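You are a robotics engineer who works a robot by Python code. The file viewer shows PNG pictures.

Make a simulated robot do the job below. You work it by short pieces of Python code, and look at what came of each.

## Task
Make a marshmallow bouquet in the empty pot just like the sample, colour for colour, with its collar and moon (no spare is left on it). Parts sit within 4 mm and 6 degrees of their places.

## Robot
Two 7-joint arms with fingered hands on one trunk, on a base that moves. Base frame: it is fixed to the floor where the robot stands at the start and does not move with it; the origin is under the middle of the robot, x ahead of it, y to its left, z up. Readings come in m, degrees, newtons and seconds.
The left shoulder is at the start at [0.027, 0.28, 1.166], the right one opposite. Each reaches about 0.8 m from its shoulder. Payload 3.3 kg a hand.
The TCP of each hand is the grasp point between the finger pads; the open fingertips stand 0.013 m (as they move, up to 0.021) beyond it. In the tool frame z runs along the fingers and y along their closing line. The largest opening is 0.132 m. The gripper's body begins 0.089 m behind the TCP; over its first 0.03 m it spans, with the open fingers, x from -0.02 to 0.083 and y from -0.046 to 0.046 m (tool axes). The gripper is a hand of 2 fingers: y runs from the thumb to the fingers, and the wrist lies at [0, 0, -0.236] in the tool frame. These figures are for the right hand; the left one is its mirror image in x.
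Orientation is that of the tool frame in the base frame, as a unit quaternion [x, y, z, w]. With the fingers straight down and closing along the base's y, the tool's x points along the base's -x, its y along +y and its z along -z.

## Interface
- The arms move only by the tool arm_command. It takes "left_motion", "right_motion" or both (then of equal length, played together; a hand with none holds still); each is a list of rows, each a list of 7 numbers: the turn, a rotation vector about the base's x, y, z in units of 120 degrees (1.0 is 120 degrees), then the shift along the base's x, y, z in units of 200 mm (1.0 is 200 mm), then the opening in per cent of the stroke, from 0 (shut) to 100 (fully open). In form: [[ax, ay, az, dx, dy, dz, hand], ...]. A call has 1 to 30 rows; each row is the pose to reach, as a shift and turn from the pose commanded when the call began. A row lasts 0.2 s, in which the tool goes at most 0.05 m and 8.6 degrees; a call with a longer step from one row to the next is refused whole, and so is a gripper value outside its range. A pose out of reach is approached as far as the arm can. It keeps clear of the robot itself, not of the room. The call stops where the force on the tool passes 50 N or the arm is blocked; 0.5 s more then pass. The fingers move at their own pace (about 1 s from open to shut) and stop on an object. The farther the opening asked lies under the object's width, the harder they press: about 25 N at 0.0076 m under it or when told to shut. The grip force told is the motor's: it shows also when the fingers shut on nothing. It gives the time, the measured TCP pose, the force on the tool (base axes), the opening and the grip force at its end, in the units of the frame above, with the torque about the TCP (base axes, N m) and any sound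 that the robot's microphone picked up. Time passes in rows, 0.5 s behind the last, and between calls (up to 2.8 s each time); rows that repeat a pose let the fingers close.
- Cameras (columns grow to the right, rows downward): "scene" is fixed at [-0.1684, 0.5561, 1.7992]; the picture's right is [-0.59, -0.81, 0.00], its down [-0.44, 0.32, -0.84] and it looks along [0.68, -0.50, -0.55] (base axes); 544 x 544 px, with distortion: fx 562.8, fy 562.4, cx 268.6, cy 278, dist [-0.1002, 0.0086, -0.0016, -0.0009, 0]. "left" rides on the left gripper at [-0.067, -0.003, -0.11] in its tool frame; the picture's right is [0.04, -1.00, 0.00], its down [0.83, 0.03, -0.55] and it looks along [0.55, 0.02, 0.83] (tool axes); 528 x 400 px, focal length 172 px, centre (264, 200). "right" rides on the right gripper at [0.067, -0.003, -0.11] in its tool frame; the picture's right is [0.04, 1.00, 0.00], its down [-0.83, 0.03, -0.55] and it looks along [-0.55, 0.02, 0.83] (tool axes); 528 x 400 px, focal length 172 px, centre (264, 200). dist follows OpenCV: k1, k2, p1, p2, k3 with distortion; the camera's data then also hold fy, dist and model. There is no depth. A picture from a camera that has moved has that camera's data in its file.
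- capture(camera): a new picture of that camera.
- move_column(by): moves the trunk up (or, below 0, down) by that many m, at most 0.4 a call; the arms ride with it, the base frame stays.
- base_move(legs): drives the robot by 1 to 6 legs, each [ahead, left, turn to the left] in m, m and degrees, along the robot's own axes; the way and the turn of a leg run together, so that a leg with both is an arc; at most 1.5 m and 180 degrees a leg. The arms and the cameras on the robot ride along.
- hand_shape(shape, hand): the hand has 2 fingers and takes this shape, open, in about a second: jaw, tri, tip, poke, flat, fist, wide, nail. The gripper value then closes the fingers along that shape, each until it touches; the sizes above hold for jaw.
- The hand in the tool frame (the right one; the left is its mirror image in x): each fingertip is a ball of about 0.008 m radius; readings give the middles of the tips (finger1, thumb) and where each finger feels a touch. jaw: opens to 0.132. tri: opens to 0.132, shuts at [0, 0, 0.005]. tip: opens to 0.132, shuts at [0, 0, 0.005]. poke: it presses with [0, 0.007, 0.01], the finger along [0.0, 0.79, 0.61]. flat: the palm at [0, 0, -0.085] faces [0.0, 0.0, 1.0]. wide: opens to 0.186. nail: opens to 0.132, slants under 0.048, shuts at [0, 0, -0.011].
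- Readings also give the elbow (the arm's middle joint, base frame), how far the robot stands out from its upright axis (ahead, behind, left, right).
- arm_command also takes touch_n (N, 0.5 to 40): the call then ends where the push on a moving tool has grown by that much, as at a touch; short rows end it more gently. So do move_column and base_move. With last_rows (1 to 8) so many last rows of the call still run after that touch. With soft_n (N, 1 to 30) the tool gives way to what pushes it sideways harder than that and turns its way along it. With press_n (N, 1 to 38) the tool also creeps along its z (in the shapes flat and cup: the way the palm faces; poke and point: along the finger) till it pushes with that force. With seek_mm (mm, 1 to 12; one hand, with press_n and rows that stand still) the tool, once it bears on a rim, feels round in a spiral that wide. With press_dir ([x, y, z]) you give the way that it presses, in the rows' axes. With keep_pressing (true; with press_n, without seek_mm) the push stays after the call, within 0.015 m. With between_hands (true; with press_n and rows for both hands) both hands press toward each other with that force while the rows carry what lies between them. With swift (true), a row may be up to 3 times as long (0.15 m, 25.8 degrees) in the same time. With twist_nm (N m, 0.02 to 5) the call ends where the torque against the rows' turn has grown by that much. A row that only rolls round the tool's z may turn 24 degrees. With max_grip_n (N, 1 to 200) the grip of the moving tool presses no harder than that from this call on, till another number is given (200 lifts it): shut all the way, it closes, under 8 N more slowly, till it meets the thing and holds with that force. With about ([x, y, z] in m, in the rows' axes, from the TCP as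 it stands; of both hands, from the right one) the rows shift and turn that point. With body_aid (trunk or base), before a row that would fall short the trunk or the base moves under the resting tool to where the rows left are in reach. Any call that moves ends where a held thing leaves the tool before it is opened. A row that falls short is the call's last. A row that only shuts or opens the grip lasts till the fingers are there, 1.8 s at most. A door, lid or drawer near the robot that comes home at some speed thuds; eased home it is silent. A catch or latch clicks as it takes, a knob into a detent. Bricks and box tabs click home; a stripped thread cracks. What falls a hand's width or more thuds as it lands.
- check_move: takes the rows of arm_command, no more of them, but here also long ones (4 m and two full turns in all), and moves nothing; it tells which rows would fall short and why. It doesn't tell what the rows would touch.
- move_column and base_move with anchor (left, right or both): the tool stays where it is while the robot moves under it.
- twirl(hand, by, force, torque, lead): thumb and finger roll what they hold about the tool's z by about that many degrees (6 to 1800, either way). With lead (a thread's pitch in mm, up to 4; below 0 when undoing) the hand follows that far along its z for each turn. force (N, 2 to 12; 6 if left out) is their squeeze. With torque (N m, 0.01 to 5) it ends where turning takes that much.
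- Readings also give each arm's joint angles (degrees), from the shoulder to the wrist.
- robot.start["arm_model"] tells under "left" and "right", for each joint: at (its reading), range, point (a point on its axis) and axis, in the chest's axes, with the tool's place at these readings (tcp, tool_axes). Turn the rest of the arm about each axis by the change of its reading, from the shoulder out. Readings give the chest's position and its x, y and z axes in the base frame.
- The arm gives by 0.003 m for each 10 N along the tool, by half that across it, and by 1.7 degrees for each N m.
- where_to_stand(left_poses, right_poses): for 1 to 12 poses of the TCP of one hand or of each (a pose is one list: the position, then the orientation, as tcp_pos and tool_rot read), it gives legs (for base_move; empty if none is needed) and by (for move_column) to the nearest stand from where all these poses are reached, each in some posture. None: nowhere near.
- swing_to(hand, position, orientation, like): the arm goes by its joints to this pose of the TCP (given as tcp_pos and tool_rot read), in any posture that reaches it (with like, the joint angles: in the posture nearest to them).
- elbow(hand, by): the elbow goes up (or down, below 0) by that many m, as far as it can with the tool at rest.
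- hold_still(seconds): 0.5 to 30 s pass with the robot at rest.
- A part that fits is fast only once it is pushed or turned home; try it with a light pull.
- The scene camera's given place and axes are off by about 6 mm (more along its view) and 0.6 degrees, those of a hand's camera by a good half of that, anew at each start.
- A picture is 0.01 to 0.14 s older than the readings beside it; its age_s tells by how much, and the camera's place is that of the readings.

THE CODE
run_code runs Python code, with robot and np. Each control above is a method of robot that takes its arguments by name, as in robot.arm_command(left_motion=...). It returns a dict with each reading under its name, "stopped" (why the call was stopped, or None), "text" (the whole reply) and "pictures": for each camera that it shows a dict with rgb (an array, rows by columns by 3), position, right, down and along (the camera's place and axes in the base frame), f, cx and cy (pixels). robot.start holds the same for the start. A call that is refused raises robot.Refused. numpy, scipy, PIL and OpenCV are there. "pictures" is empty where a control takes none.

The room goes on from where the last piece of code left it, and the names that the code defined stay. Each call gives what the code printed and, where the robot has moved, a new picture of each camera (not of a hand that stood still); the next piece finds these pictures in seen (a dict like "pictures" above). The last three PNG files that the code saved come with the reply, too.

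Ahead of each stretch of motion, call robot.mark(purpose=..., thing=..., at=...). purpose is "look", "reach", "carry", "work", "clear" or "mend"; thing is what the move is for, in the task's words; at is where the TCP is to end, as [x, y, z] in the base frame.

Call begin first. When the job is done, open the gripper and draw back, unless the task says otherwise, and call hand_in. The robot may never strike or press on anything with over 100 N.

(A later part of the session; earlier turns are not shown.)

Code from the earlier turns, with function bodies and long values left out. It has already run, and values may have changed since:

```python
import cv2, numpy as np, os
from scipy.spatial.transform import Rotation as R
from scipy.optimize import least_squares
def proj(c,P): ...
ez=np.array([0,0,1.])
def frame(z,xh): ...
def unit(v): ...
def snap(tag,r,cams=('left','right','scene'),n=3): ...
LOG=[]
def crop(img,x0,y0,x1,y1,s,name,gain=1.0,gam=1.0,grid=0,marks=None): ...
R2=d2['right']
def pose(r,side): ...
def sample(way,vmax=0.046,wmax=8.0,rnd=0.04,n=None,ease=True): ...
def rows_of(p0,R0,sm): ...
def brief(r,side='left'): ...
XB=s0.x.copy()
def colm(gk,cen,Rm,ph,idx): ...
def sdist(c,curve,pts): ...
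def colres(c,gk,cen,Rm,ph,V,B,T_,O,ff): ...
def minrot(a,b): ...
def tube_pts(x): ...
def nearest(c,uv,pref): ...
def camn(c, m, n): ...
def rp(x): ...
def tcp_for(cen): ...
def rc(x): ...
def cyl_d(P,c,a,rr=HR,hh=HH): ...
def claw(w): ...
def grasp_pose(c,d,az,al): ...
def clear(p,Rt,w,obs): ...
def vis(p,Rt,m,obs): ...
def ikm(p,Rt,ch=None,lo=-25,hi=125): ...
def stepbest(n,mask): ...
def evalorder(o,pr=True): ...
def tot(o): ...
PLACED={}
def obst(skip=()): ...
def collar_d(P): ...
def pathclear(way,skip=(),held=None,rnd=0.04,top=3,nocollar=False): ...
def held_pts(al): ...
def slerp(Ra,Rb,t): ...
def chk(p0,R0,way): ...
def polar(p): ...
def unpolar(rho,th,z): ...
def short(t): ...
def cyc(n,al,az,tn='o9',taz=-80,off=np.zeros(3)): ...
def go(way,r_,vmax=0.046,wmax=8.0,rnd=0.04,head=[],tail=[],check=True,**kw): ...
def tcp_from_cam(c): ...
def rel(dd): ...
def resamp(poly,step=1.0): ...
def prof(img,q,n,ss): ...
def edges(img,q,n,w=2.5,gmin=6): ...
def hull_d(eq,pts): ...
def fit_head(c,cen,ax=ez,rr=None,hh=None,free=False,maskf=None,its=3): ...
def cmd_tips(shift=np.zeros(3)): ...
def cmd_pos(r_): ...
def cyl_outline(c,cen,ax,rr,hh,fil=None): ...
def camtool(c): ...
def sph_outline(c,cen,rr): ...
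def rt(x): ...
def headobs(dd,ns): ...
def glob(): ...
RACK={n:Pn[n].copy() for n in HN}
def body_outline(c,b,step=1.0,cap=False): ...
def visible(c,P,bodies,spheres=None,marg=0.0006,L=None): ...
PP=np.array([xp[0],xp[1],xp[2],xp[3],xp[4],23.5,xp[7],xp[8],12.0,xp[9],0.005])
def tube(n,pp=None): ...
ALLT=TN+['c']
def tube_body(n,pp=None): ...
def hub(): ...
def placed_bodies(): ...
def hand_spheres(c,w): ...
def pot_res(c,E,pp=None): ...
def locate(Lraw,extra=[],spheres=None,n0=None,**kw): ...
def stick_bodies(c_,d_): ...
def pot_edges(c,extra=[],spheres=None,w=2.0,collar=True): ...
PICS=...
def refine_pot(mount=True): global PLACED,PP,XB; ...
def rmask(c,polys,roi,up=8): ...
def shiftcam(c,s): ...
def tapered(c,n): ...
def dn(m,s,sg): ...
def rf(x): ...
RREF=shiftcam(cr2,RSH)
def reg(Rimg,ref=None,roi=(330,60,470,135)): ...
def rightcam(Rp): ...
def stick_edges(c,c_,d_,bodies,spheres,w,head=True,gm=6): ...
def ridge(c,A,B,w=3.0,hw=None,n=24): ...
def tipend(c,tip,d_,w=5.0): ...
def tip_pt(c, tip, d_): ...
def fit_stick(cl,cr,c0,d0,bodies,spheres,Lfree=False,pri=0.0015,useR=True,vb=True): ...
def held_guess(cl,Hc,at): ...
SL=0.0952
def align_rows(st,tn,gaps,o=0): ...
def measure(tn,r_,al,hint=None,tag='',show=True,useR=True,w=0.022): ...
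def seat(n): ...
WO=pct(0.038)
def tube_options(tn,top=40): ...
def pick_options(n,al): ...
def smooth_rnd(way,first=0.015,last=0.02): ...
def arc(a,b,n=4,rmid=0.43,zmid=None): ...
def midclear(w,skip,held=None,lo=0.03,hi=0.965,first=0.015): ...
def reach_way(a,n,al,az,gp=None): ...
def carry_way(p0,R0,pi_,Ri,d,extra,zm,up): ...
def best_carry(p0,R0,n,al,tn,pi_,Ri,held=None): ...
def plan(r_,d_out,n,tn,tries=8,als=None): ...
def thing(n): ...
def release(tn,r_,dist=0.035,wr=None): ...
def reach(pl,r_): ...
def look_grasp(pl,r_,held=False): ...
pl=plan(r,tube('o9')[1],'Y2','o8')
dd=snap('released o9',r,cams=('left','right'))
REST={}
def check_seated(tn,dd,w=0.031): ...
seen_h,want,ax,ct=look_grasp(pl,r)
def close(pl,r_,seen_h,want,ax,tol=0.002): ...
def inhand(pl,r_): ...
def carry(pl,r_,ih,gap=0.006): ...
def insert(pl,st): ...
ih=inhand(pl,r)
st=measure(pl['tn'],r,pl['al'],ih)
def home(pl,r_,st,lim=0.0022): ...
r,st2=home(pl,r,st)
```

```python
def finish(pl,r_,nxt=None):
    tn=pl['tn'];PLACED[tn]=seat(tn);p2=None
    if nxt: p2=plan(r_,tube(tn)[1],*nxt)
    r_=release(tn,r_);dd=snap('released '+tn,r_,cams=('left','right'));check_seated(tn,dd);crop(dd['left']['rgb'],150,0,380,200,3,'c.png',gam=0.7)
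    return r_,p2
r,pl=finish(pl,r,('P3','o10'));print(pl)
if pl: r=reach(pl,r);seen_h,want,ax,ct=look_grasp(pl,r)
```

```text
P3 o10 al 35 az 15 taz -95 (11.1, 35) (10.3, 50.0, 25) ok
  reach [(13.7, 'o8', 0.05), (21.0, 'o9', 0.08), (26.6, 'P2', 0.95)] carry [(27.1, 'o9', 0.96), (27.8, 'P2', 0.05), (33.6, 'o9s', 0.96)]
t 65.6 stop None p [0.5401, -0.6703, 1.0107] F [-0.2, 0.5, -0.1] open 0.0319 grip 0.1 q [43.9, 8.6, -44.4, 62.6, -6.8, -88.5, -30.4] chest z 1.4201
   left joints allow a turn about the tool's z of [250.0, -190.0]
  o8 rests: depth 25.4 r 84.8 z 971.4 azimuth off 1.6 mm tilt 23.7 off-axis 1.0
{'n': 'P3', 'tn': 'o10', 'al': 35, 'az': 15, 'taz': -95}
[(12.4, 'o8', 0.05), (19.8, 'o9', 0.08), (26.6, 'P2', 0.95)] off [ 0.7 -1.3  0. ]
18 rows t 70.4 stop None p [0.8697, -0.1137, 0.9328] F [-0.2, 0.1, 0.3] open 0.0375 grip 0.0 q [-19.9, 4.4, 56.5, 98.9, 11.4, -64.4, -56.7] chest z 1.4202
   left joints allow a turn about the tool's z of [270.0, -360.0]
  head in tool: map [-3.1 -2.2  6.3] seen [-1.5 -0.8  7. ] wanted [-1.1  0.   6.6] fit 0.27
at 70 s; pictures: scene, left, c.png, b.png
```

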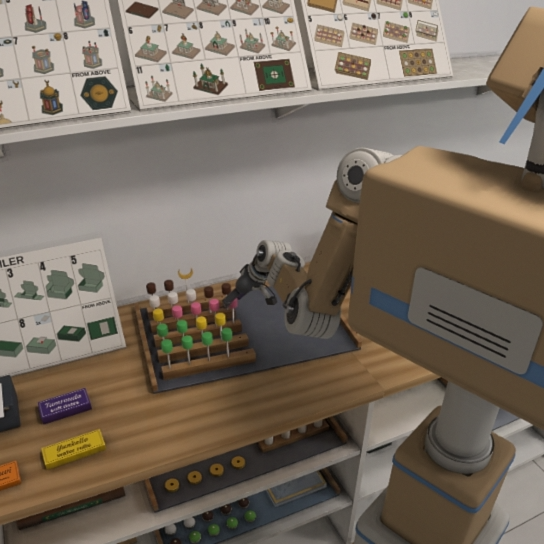

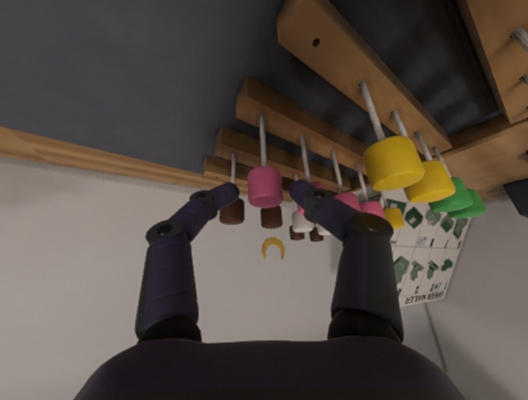

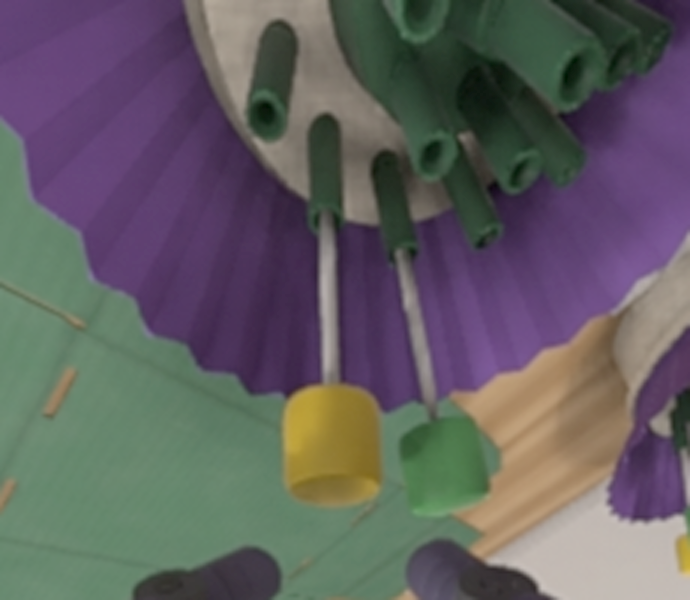

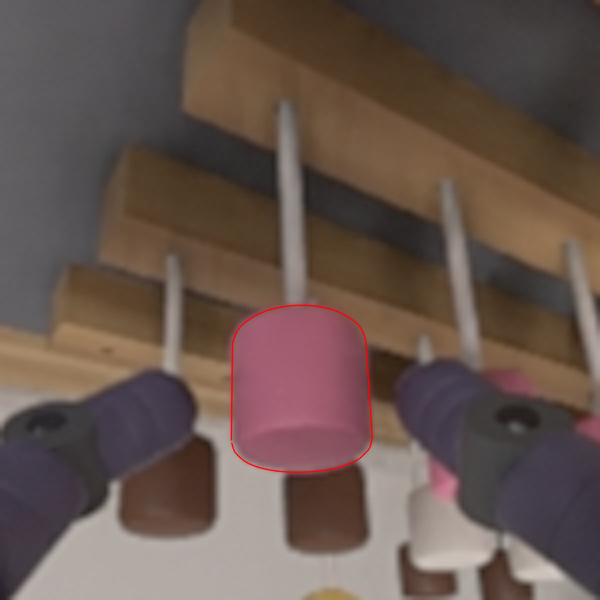

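```python
def inhand(pl,r_,seen_open=None):
    Hc,want,ax,ct=look_grasp(pl,r_,held=True)
    v=unit(Hc-ct['position']);ref=want if seen_open is None else 0.5*(want+seen_open);Hc=Hc+0.65*v*((ref-Hc)@v)
    P,e,nn,sc=ridge(ct,Hc-0.025*ax,Hc-0.07*ax,w=4);s=(Hc-P)@ax;k=sc>5
    if k.sum()>8:
        q=least_squares(lambda x:((proj(ct,Hc-s[k,None]*unit(ax+[0,x[0],0]))-e[k])*nn[k]).sum(1),[0.0],loss='soft_l1',f_scale=0.3);ax=unit(ax+[0,q.x[0],0])
    print('  in hand',(Hc*1000).round(1),ax.round(3));return dict(Hc=Hc,ax=ax)
def fetch(pl,r_):
    r_=close(pl,r_,seen_h,want,ax);ih=inhand(pl,r_,seen_h);r_=carry(pl,r_,ih,gap=0.013);return r_,measure(pl['tn'],r_,pl['al'],ih)
def blend_rows(st,tn,gaps,fr):
    """tip goes down the tube's line; fr = share of the correction made at each row"""
    c_,d_,pw=st['c'],st['d'],st['pw'];m,d=tube(tn);rv=R.from_matrix(minrot(d_,d)).as_rotvec();tip=c_-SL*d_;o=[]
    for g_,f_ in zip(gaps,fr):
        dR=R.from_rotvec(rv*f_).as_matrix();o.append((m+g_*d+(1-f_)*st['lat']+dR@(pw-tip),dR,0))
    return rows_of(pw,np.eye(3),o)
DOWN=[-0.001,-0.005,-0.010,-0.015,-0.020,-0.0235,-0.0265,-0.0295]
def home(pl,r_,st):
    tn=pl['tn'];m,d=tube(tn);PICS.append(st['pic']);g0=st['gap'];lat=np.linalg.norm(st['lat'])
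    if lat>0.003:
        r_=robot.arm_command(left_motion=blend_rows(st,tn,[0.35*0.003+0.65*g0,0.7*0.003+0.3*g0,0.003],[0.6,0.95,1]));st=measure(tn,r_,pl['al'],st,show=False)
        lat=np.linalg.norm(st['lat'])
        if lat>0.0028: print('OFF');return r_,st
        gs=[min(st['gap']-0.001,0.002)]+DOWN;fr=[0.6]*2+[0.7]*7
    else: gs=[0.35*0.003+0.65*g0,0.7*0.003+0.3*g0,0.003]+DOWN;fr=[0.6,0.95]+[1]*9
    robot.mark(purpose='work',thing=thing(tn),at=(st['pw']-(st['gap']+0.0255)*d).tolist())
    r_=robot.arm_command(left_motion=blend_rows(st,tn,gs,fr),touch_n=3);print(' ',len(gs),'rows',r_['stopped'] and r_['stopped'][:22],r_['left_contact_force'],r_['left_tcp_pos'])
    return r_,measure(tn,r_,pl['al'],st,tag='in')
r,st=fetch(pl,r)
```

```text
t 71.7 stop None p [0.8697, -0.114, 0.9324] F [0.8, -0.7, -0.1] open 0.0231 grip 8.2 q [-19.9, 4.4, 56.4, 98.9, 11.5, -64.3, -56.7] chest z 1.4202
   left_mean force [0.09, 0.06, 0.11]
   left_touch [[0.0001, 0.0131, 0.0052], [-0.0017, -0.0133, 0.0039]]
   right_mean force [0.05, 0.2, 0.01]
   left joints allow a turn about the tool's z of [270.0, -360.0]
  head in tool: map [-2.8 -2.4  6. ] seen [-1.  -0.2  6.6] wanted [-1.1  0.   6.6] fit 0.29
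  in hand [-1.  -0.2  6.6] [ 0.578 -0.005 -0.816]
[(26.8, 'o9', 0.96), (27.6, 'P2', 0.05), (34.6, 'o9s', 0.96)] off [ 1.1 -0.2  0.3]
19 rows t 76.6 stop None p [0.6371, -0.6382, 1.0107] F [-0.5, -0.5, 0.3] open 0.0215 grip 7.9 q [45.8, 4.6, 46.6, 52.5, -22.6, -90.9, -117.5] chest z 1.4203
   left_touch [[0.0, 0.0134, 0.0044], [-0.0008, -0.0135, 0.0046]]
   left joints allow a turn about the tool's z of [100.0, -360.0]
   line n 24 res 0.01+-0.47 tip (-0.16, 25)
   line n 24 res -0.19+-0.10 tip (-0.59, 44)
  pot edges 687 med 0.34 n [ 0.1  0.5  0.2  0.2  0.7 -0.6] 
  head [-1.3 -0.1  6.5] axis [ 0.571 -0.01  -0.821] gap 10.7 lat(side,fore) [-1.6 -0.6] angle 0.6
at 77 s; pictures: scene, left, b.png, a.png
```

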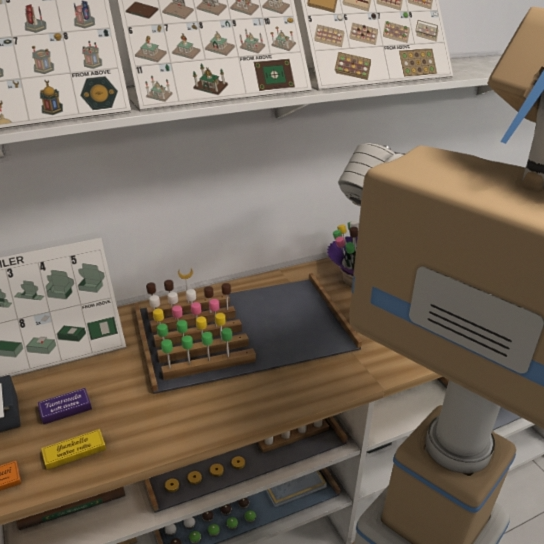

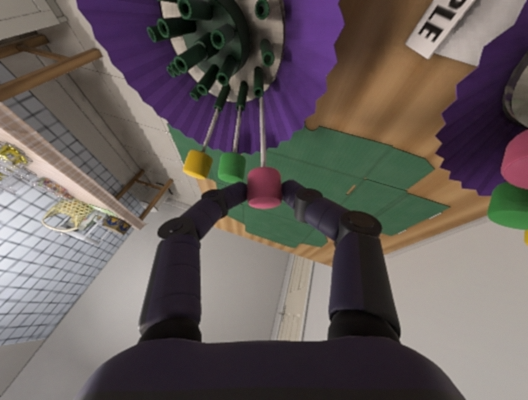

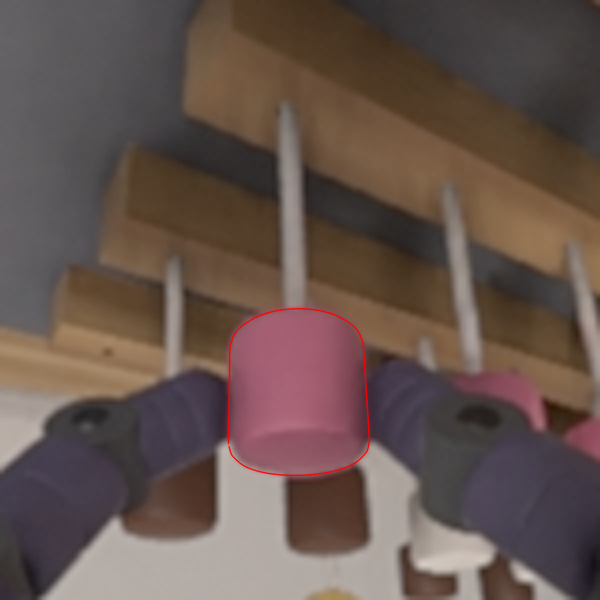

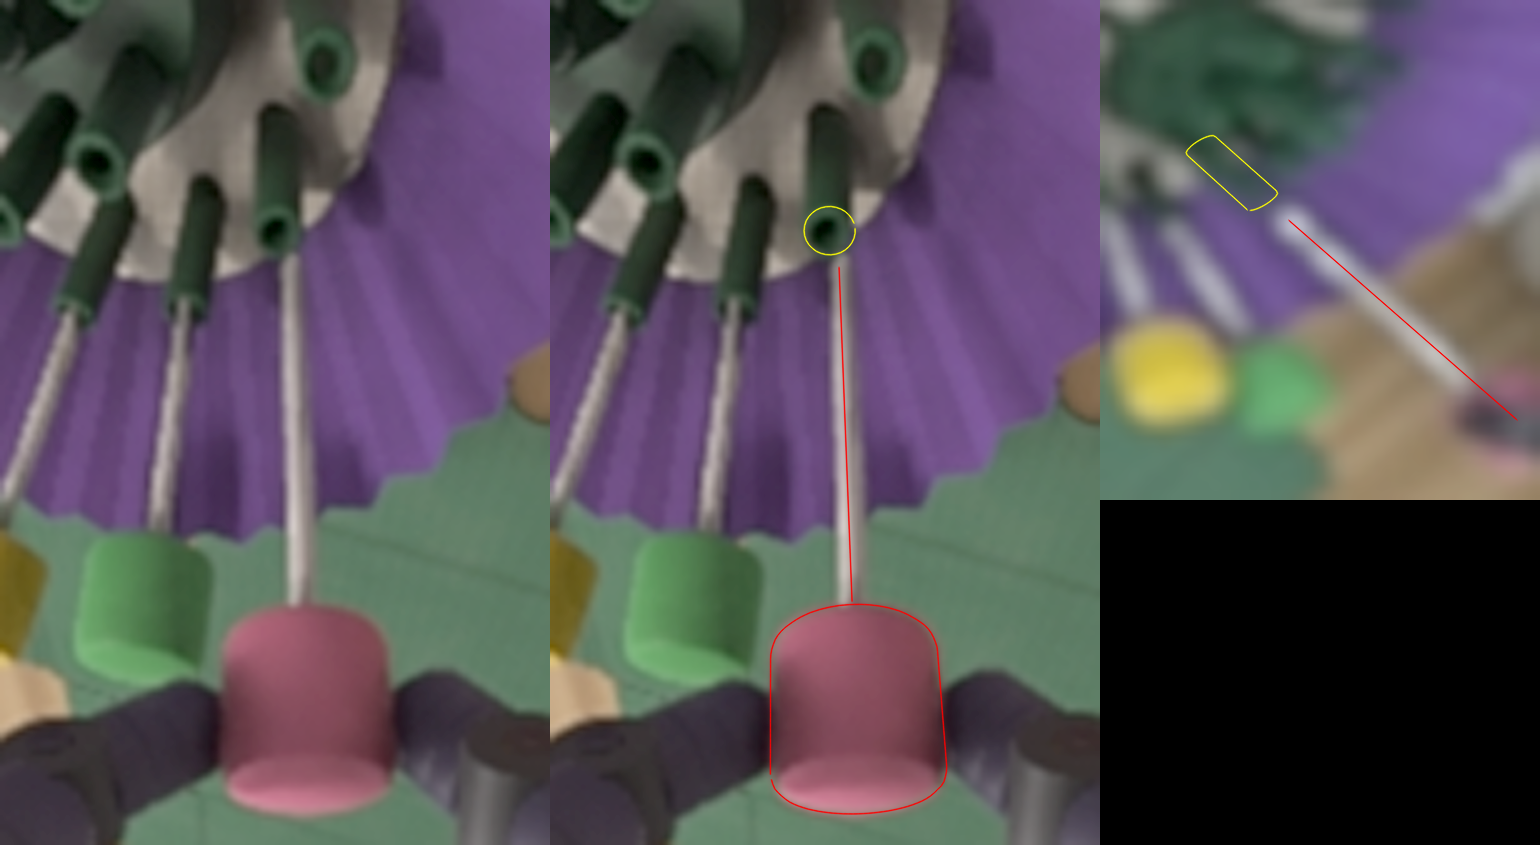

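```python
r,st2=home(pl,r,st)
```

```text
11 rows stopped in row 11 (lef [0.8, 0.0, 0.9] [0.6224, -0.6343, 0.979]
   line n 17 res -0.07+-0.34 tip None
   line n 16 res 0.08+-0.05 tip None
  pot edges 783 med 0.33 n [-0.3 -0.3 -0.2 -0.4  1.6  0.8] 
  head [-1.6 -0.1  5.7] axis [ 0.579 -0.005 -0.815] gap -24.6 lat(side,fore) [1.8 0.2] angle 0.6
at 80 s; pictures: scene, left, a.png
```

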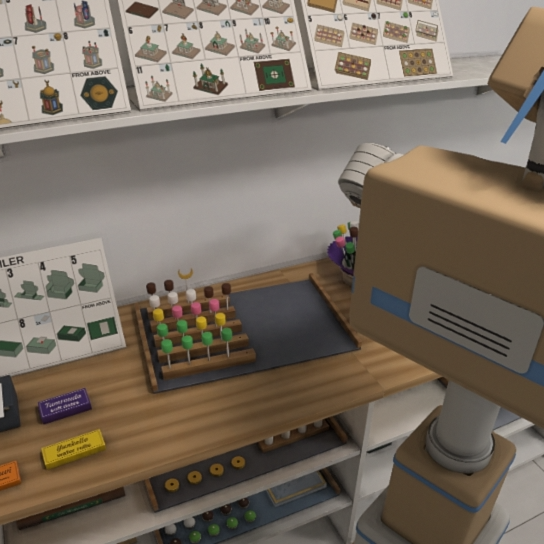

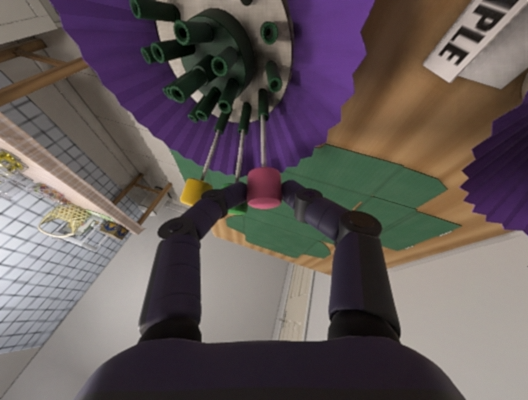

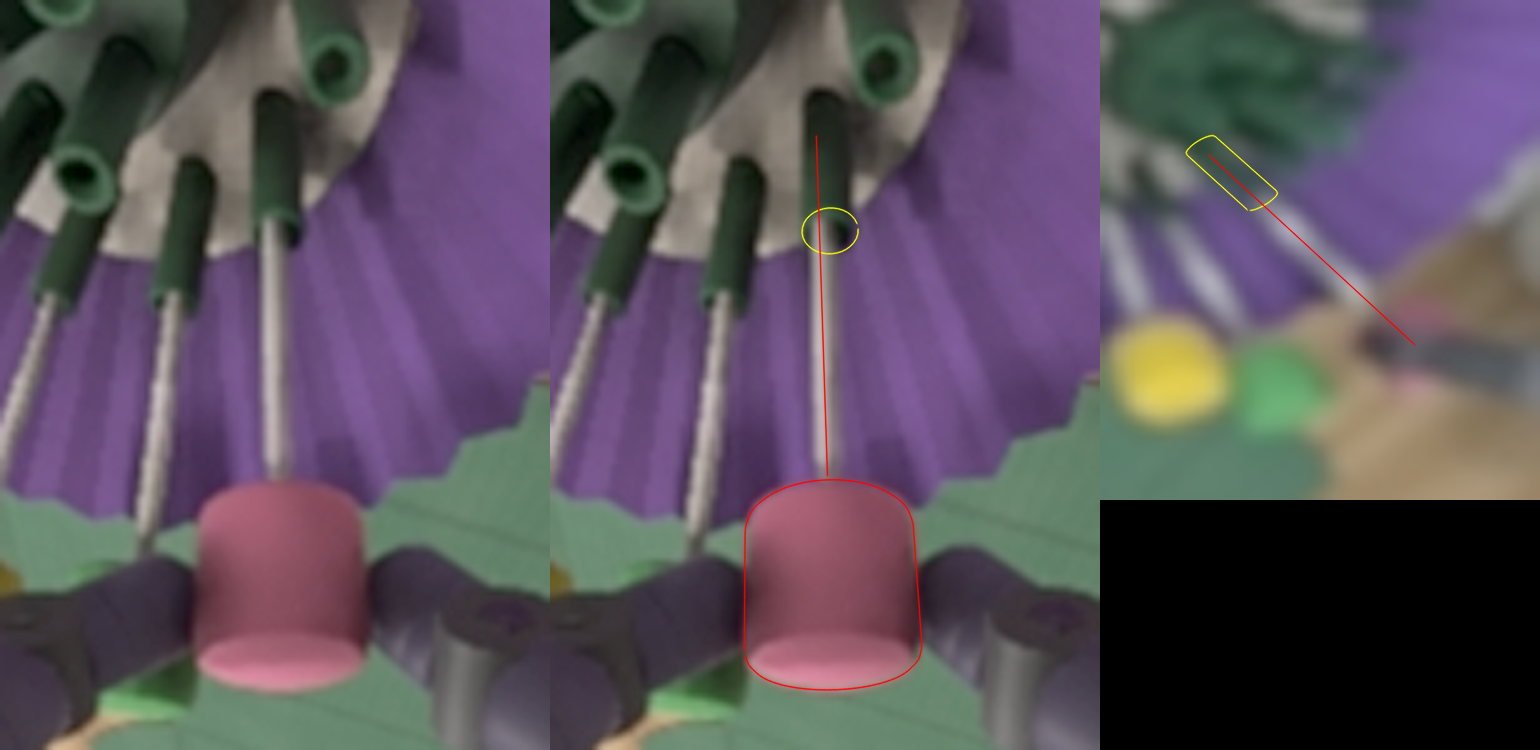

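```python
def home(pl,r_,st):
    tn=pl['tn'];m,d=tube(tn);PICS.append(st['pic']);g0=st['gap'];lat=np.linalg.norm(st['lat'])
    def rows(st,gs,fr):
        lat=np.linalg.norm(st['lat']);k=max(0,lat-0.0008)/max(lat,1e-6);c_,d_,pw=st['c'],st['d'],st['pw'];rv=R.from_matrix(minrot(d_,d)).as_rotvec()
        an=np.linalg.norm(rv);rv=rv*max(0,an-0.012)/max(an,1e-6);tip=c_-SL*d_;o=[]
        for g_,f_ in zip(gs,fr):
            dR=R.from_rotvec(rv*f_).as_matrix();o.append((m+g_*d+(1-k*f_)*st['lat']+dR@(pw-tip),dR,0))
        return rows_of(pw,np.eye(3),o)
    if lat>0.0035:
        r_=robot.arm_command(left_motion=rows(st,[0.35*0.003+0.65*g0,0.7*0.003+0.3*g0,0.003],[0.6,0.95,1]));st=measure(tn,r_,pl['al'],st,show=False)
        if np.linalg.norm(st['lat'])>0.0028: print('OFF');return r_,st
        gs=[min(st['gap']-0.001,0.002)]+DOWN;fr=[0.8]+[1]*8
    else: gs=[0.35*0.003+0.65*g0,0.7*0.003+0.3*g0,0.003]+DOWN;fr=[0.6,0.95]+[1]*9
    robot.mark(purpose='work',thing=thing(tn),at=(st['pw']-(st['gap']+0.0255)*d).tolist())
    c0=cmd_pos(r_)-st['pw']
    r_=robot.arm_command(left_motion=rows(st,gs,fr),touch_n=3);print(' ',len(gs),'rows',r_['stopped'] and r_['stopped'][:22],r_['left_contact_force'],r_['left_tcp_pos'])
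    s2=measure(tn,r_,pl['al'],st,tag='in');Ft=frame(d,st['Rw'][:,1]);print('  cmd-true before',(Ft.T@c0*1000).round(1),'after',(Ft.T@(cmd_pos(r_)-s2['pw'])*1000).round(1))
    return r_,s2
r,pl=finish(pl,r,('G3','o7'));print(pl)
if pl: r=reach(pl,r);seen_h,want,ax,ct=look_grasp(pl,r)
```

```text
G3 o7 al 35 az 35 taz -75 (19.6, 16) (11.3, 50.0, 24) ok
  reach [(19.0, 'o10', 0.02), (28.4, 'sample', 0.13), (33.4, 'o9', 0.02)] carry [(13.2, 'tc', 0.89), (21.8, 'o8', 0.95), (22.6, 'ti8', 0.91)]
t 81.4 stop None p [0.6327, -0.6412, 1.0124] F [0.5, 0.7, -0.7] open 0.0295 grip 0.0 q [45.9, 4.4, 45.4, 52.4, -23.2, -90.7, -115.8] chest z 1.4204
   left joints allow a turn about the tool's z of [100.0, -360.0]
  o10 rests: depth 23.8 r 84.3 z 973.4 azimuth off -1.2 mm tilt 23.3 off-axis 0.3
{'n': 'G3', 'tn': 'o7', 'al': 35, 'az': 35, 'taz': -75}
[(20.0, 'o10', 0.02), (28.9, 'sample', 0.13), (34.8, 'G2', 0.95)] off [-0.5  0.4 -0.5]
20 rows t 86.0 stop None p [0.7616, -0.0248, 0.9327] F [-0.3, 0.1, 0.1] open 0.0374 grip 0.1 q [-51.0, 6.9, 33.4, 113.6, 17.6, -72.4, -11.3] chest z 1.4196
   left joints allow a turn about the tool's z of [260.0, -120.0]
  head in tool: map [ 0.  -0.1  7.2] seen [-0.6  0.1  7.7] wanted [-1.1 -0.   6.6] fit 0.16
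at 86 s; pictures: scene, left, c.png, b.png
```

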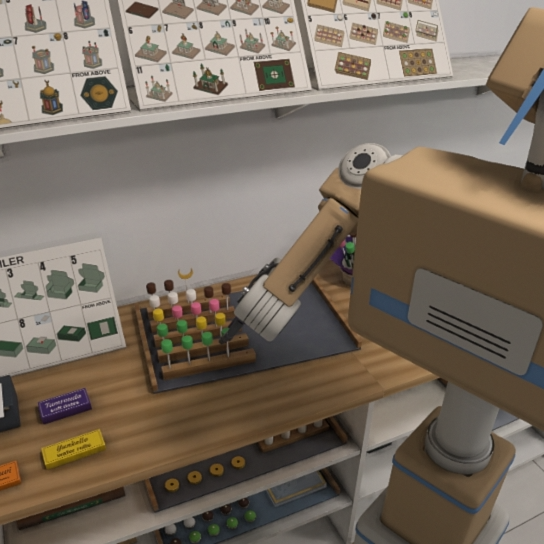

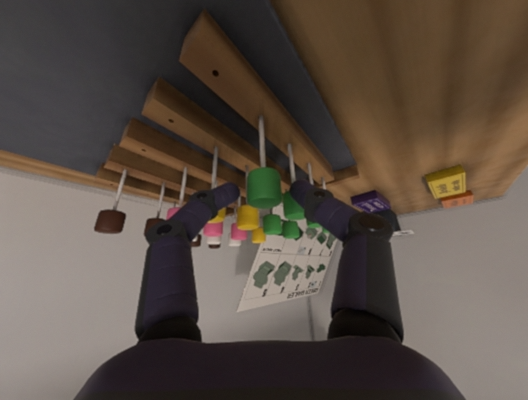

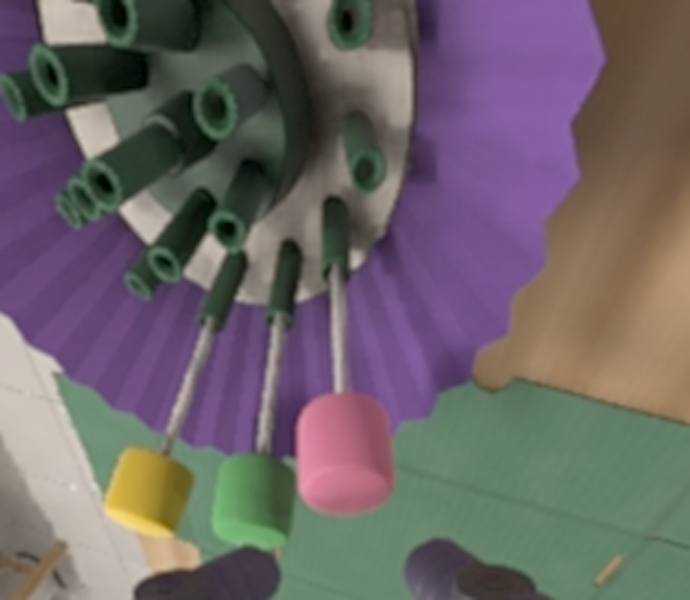

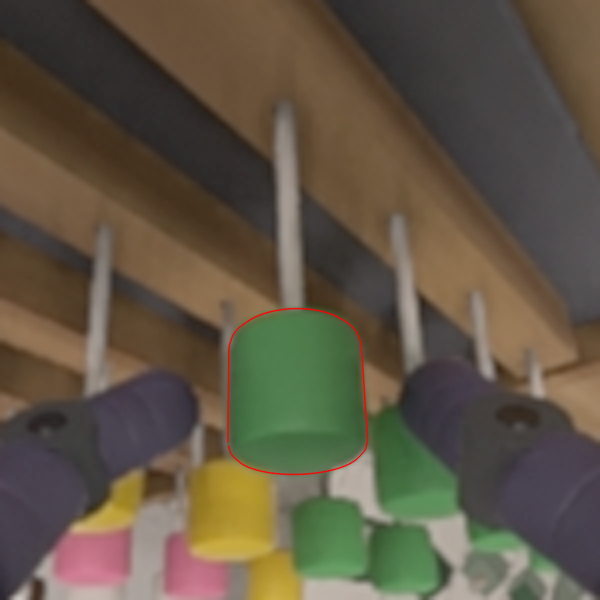

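```python
r,st=fetch(pl,r)
```

```text
t 88.1 stop None p [0.7615, -0.0268, 0.9321] F [-0.7, 0.6, 0.8] open 0.0239 grip 7.7 q [-50.7, 7.0, 33.4, 113.4, 17.5, -72.3, -11.3] chest z 1.4196
   left_mean force [-0.02, 0.01, -0.13]
   left_touch [[0.0004, 0.0138, 0.004], [0.0002, -0.013, 0.0042]]
   right_mean force [-0.12, -0.04, 0.19]
   left joints allow a turn about the tool's z of [260.0, -120.0]
  head in tool: map [ 0.7 -2.4  6.5] seen [-0.4  0.3  7.1] wanted [-1.1 -0.   6.6] fit 0.21
  in hand [-0.5  0.3  7. ] [ 0.571  0.001 -0.821]
[(15.9, 'tc', 0.89), (22.6, 'o8', 0.95), (27.9, 'ti8', 0.91)] off [ 1.1 -1.5 -0.5]
22 rows t 93.1 stop None p [0.4923, -0.6529, 1.0126] F [1.1, -0.9, -0.1] open 0.0237 grip 8.0 q [39.4, 6.6, -37.5, 71.4, -20.3, -92.5, -39.1] chest z 1.4201
   left_touch [[0.0002, 0.0145, 0.0039], [0.0005, -0.012, 0.0034]]
   left joints allow a turn about the tool's z of [250.0, -210.0]
   line n 20 res 0.02+-0.13 tip (-0.14, 26)
   line n 24 res -0.56+-0.14 tip (-1.48, 18)
  pot edges 628 med 0.41 n [-0.2  0.3 -0.4 -1.2  0.4 -0.5] 
  head [-0.9  0.8  6.7] axis [ 0.583 -0.002 -0.812] gap 12.2 lat(side,fore) [2.8 1.2] angle 0.6
at 93 s; pictures: scene, left, b.png, a.png
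```

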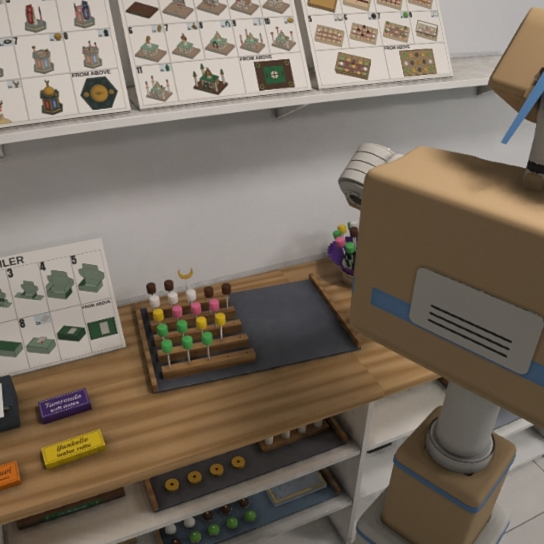

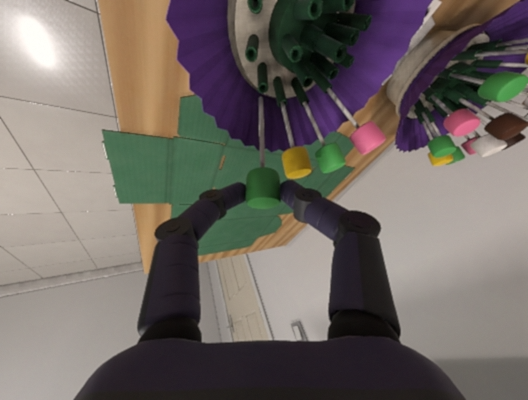

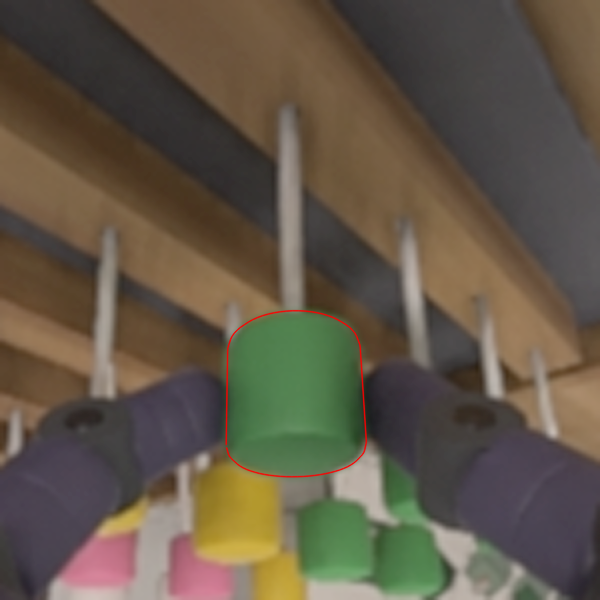

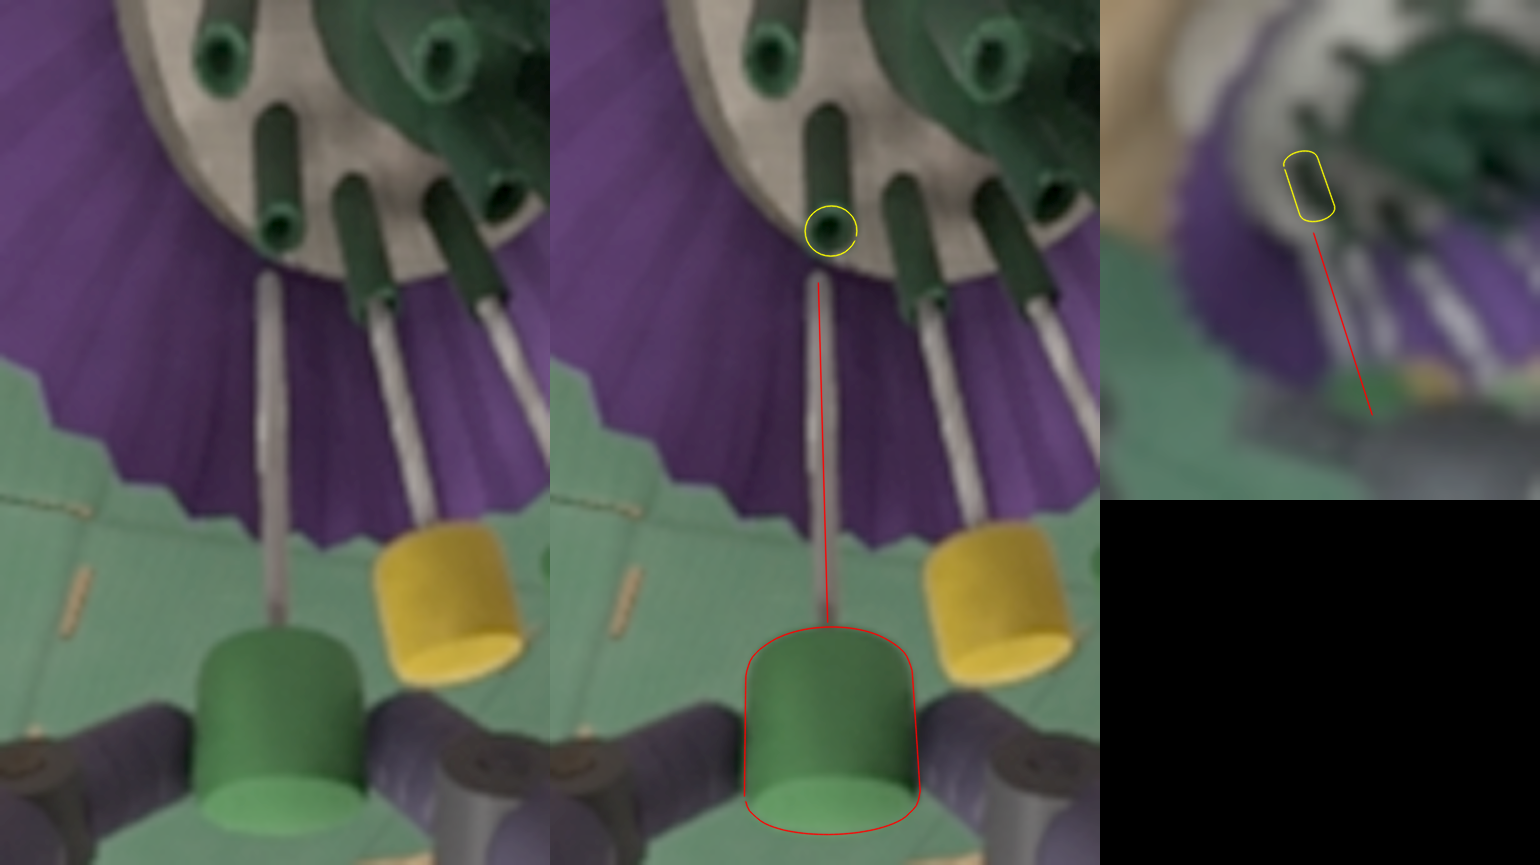

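```python
for dd in LOG[8:]:
    print(dd['tag'],(dd['left']['pspread']*1000).round(1),round(dd['left']['spread'],2),(1000*(tcp_from_cam(dd['left'])[0]-np.array(dd['r']['left_tcp_pos']))).round(1),end=' ')
    if 'right' in dd:
        try: s_r,cc0=reg(dd['right']['rgb']);print(s_r.round(2),round(cc0,3),((dd['right']['position']-R2['position'])*1000).round(1),end='')
        except Exception as e: print('reg fail',end='')
    print()
crop(LOG[-1]['right']['rgb'],264,60,528,300,4,'a.png',grid=20)
```

```text
collar released [0. 0. 0.] 4.18 [ 0.5 -1.8 -0.1] [-0.02  0.05] 0.999 [-1.9  0.5  0.1]
pre G4 [0. 0. 0.] 4.09 [ 0.3 -0.4 -0.1] 
at G4 [0. 0. 0.] 1.89 [-0.7 -0.3  0.6] 
G4 held [0. 0. 0.] 5.76 [-0.3 -2.9  0. ] 
pre o9 [0. 0. 0.] 3.33 [-1.  -0.2 -0.1] [-0.02  0.04] 0.983 [-0.8 -0.9 -0.2]
 o9 [0. 0. 0.] 4.79 [-1.4 -1.   0. ] [-0.09  0.13] 0.986 [-0.8 -0.9 -0.2]
in o9 [0. 0. 0.] 3.46 [1.1 0.6 0.9] [-0.18  0.2 ] 0.989 [-0.7 -1.2 -0.3]
released o9 [0. 0. 0.] 5.76 [-0.4 -1.7  0.8] [-0.02  0.07] 0.984 [-0.8 -1.2 -0.3]
at Y2 [0. 0. 0.] 1.91 [-1.1 -0.5  0.2] 
held Y2 [0. 0. 0.] 1.74 [-1.1 -0.5  0.1] 
 o8 [0. 0. 0.] 4.43 [-1.6 -0.3 -1. ] [-0.05  0.1 ] 0.973 [-1.8 -0.6 -0.7]
 o8 [0. 0. 0.] 1.0 [ 0.1 -1.2 -0.7] [-0.    0.02] 0.975 [-1.9 -0.7 -0.7]
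 o8 [0. 0. 0.] 1.79 [-1.1 -0.8 -2.1] [ 0.05 -0.  ] 0.976 [-1.9 -0.7 -0.8]
in o8 [0. 0. 0.] 3.51 [ 0.2 -0.5 -2.8] [-0.27  0.32] 0.987 [-1.8 -0.7 -0.8]
released o8 [0. 0. 0.] 1.36 [-1.3 -0.5 -1. ] [ 0.24 -0.22] 0.974 [-1.9 -0.6 -0.7]
at P3 [0. 0. 0.] 4.93 [ 1.2 -1.6  0.4] 
held P3 [0. 0. 0.] 1.74 [ 1.2 -1.5  0.3] 
 o10 [0. 0. 0.] 2.36 [-0.  -1.3  0.3] [-0.13  0.16] 0.999 [-1.4 -1.   1. ]
in o10 [0. 0. 0.] 5.59 [-0.1  2.   0.1] [-0.11  0.07] 0.998 [-1.1 -0.8 -0.1]
released o10 [0. 0. 0.] 1.09 [ 0.1 -1.1 -0.9] [-0.05  0.02] 0.998 [-1.1 -0.6  0. ]
at G3 [0. 0. 0.] 4.53 [-1.3 -1.5 -0.6] 
held G3 [0. 0. 0.] 3.3 [-0.1 -1.4 -1. ] 
 o7 [0. 0. 0.] 4.61 [-0.3  0.5 -0.5] [-0.17  0.09] 0.986 [-1.7 -1.   0.6]
at 93 s; pictures: a.png
```

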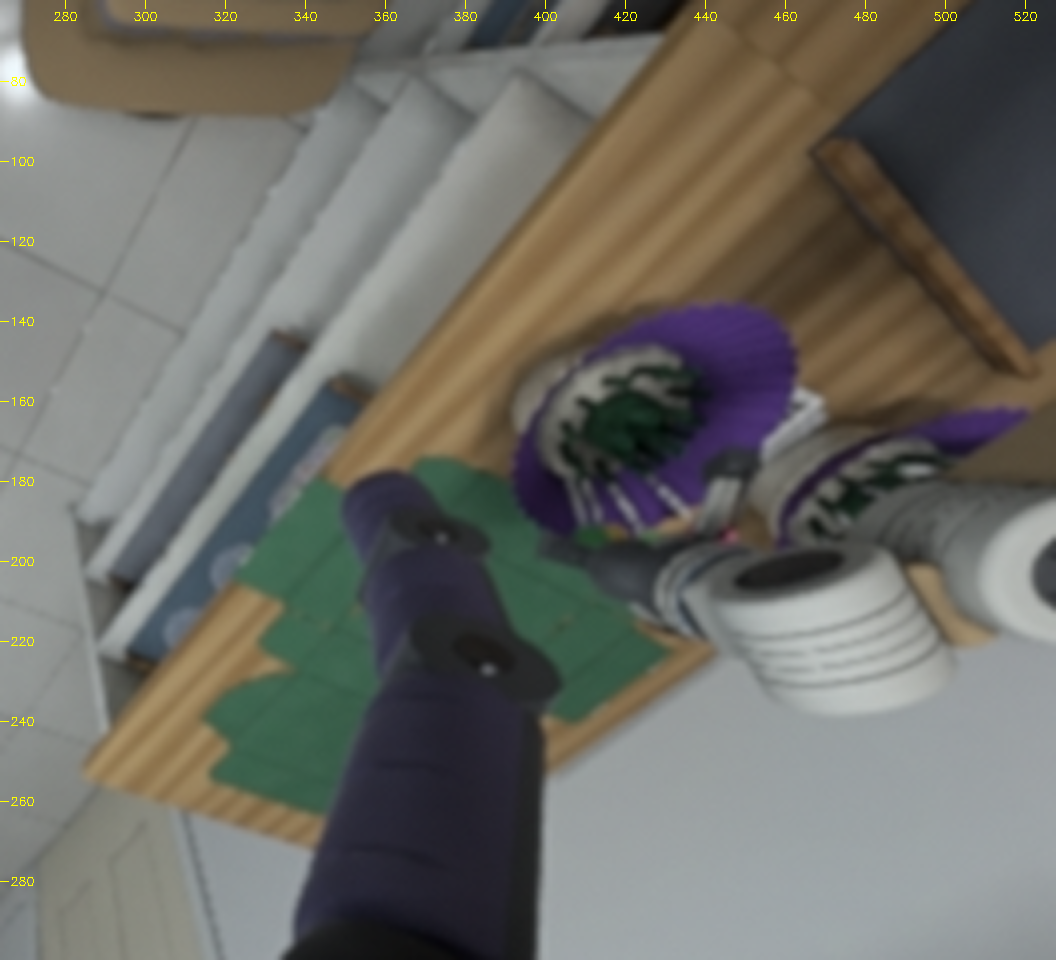

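```python
r,st2=home(pl,r,st)
```

```text
11 rows stopped in row 11 (lef [0.3, -0.9, 1.4] [0.5026, -0.6375, 0.9796]
   line n 16 res 0.00+-0.35 tip None
   line n 16 res -0.16+-0.64 tip None
  pot edges 746 med 0.50 n [-0.4  0.7 -0.5 -0.6 -1.1  1.8] 
  head [-1.2  0.8  6.5] axis [ 0.548 -0.003 -0.836] gap -25.5 lat(side,fore) [0.3 2.1] angle 1.8
  cmd-true before [-2.7 -2.4  0.1] after [-2.3 -0.8  0.6]
at 96 s; pictures: scene, left, a.png
```

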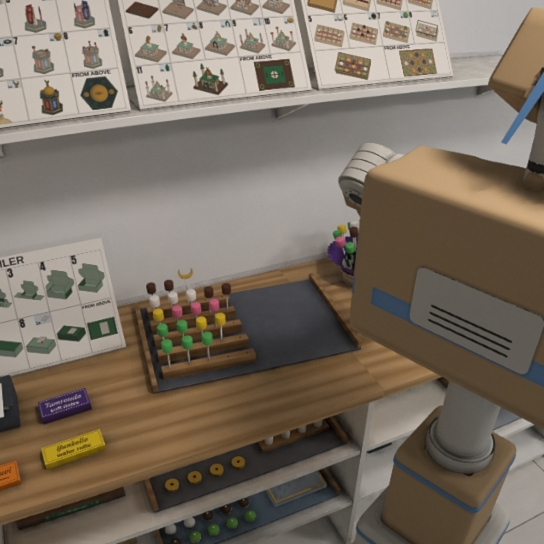

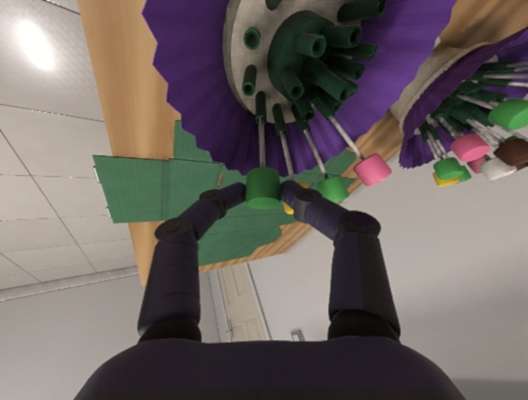

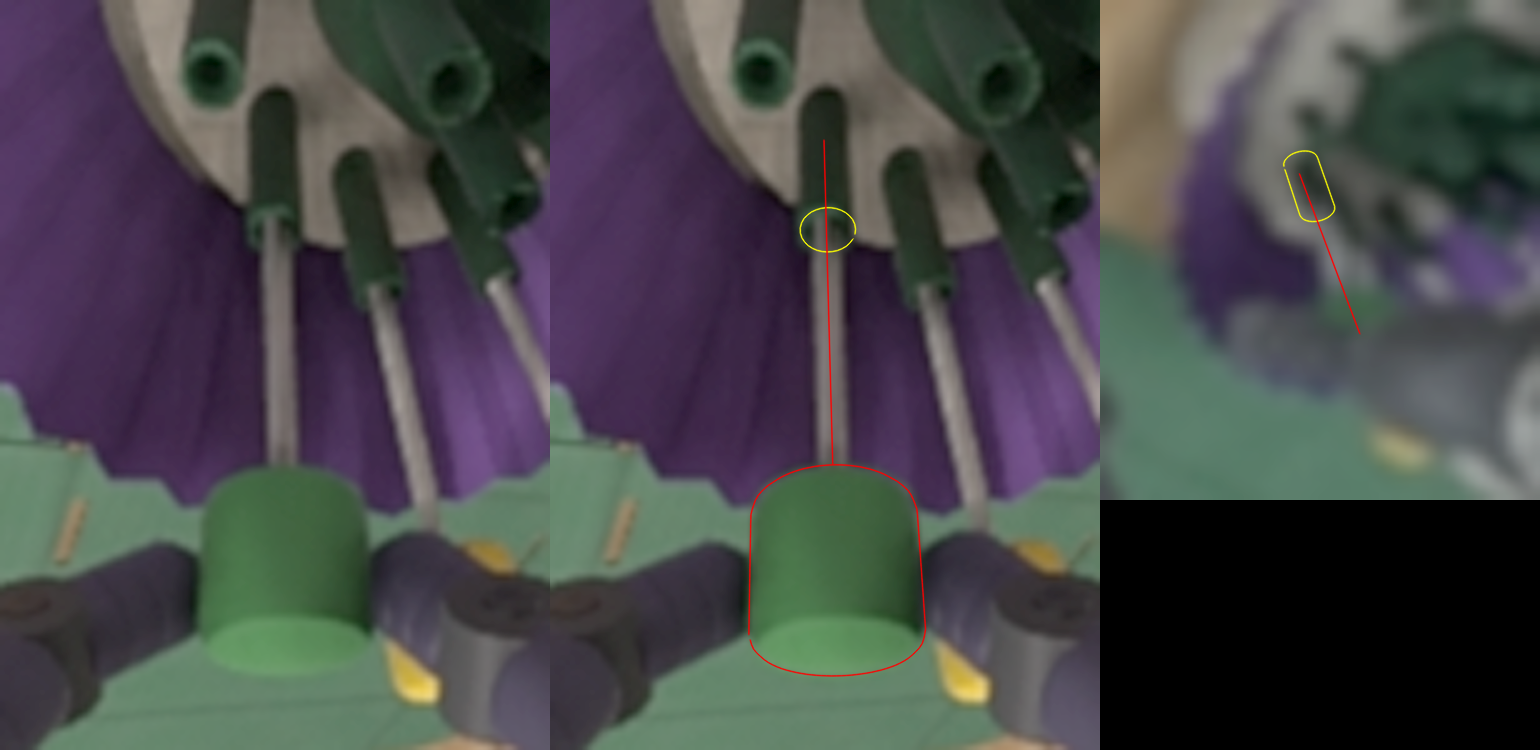

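```python
r,pl=finish(pl,r,('G2','o11'));print(pl)
if pl: r=reach(pl,r);seen_h,want,ax,ct=look_grasp(pl,r)
```

```text
G2 o11 al 35 az 45 taz -75 (20.1, 20) (14.1, 50.0, 38) ok
  reach [(14.0, 'o7', 0.04), (29.7, 'o8', 0.02), (37.4, 'o7s', 0.03)] carry [(8.2, 'Y1', 0.19), (20.8, 'Y0', 0.17), (28.2, 'o10', 0.96)]
t 98.4 stop None p [0.4955, -0.6474, 1.012] F [0.9, -0.6, 0.7] open 0.0318 grip 0.0 q [38.1, 7.5, -36.6, 73.5, -21.1, -93.2, -39.1] chest z 1.4201
   left joints allow a turn about the tool's z of [250.0, -230.0]
  o7 rests: depth 25.3 r 85.0 z 971.4 azimuth off 0.4 mm tilt 23.4 off-axis 0.5
{'n': 'G2', 'tn': 'o11', 'al': 35, 'az': 45, 'taz': -75}
[(13.6, 'o7', 0.04), (29.6, 'o8', 0.05), (37.1, 'o7s', 0.03)] off [ 0.7  0.5 -0.8]
22 rows t 103.9 stop None p [0.7797, 0.0217, 0.9316] F [-0.5, -0.2, -0.3] open 0.0386 grip 0.0 q [-41.2, 0.3, 49.5, 107.2, 16.0, -73.1, -21.0] chest z 1.4184
   left joints allow a turn about the tool's z of [260.0, -330.0]
  head in tool: map [-3.  -2.4  6. ] seen [-2.5 -2.8  5.7] wanted [-1.1 -0.   6.6] fit 0.21
at 104 s; pictures: scene, left, c.png, b.png
```

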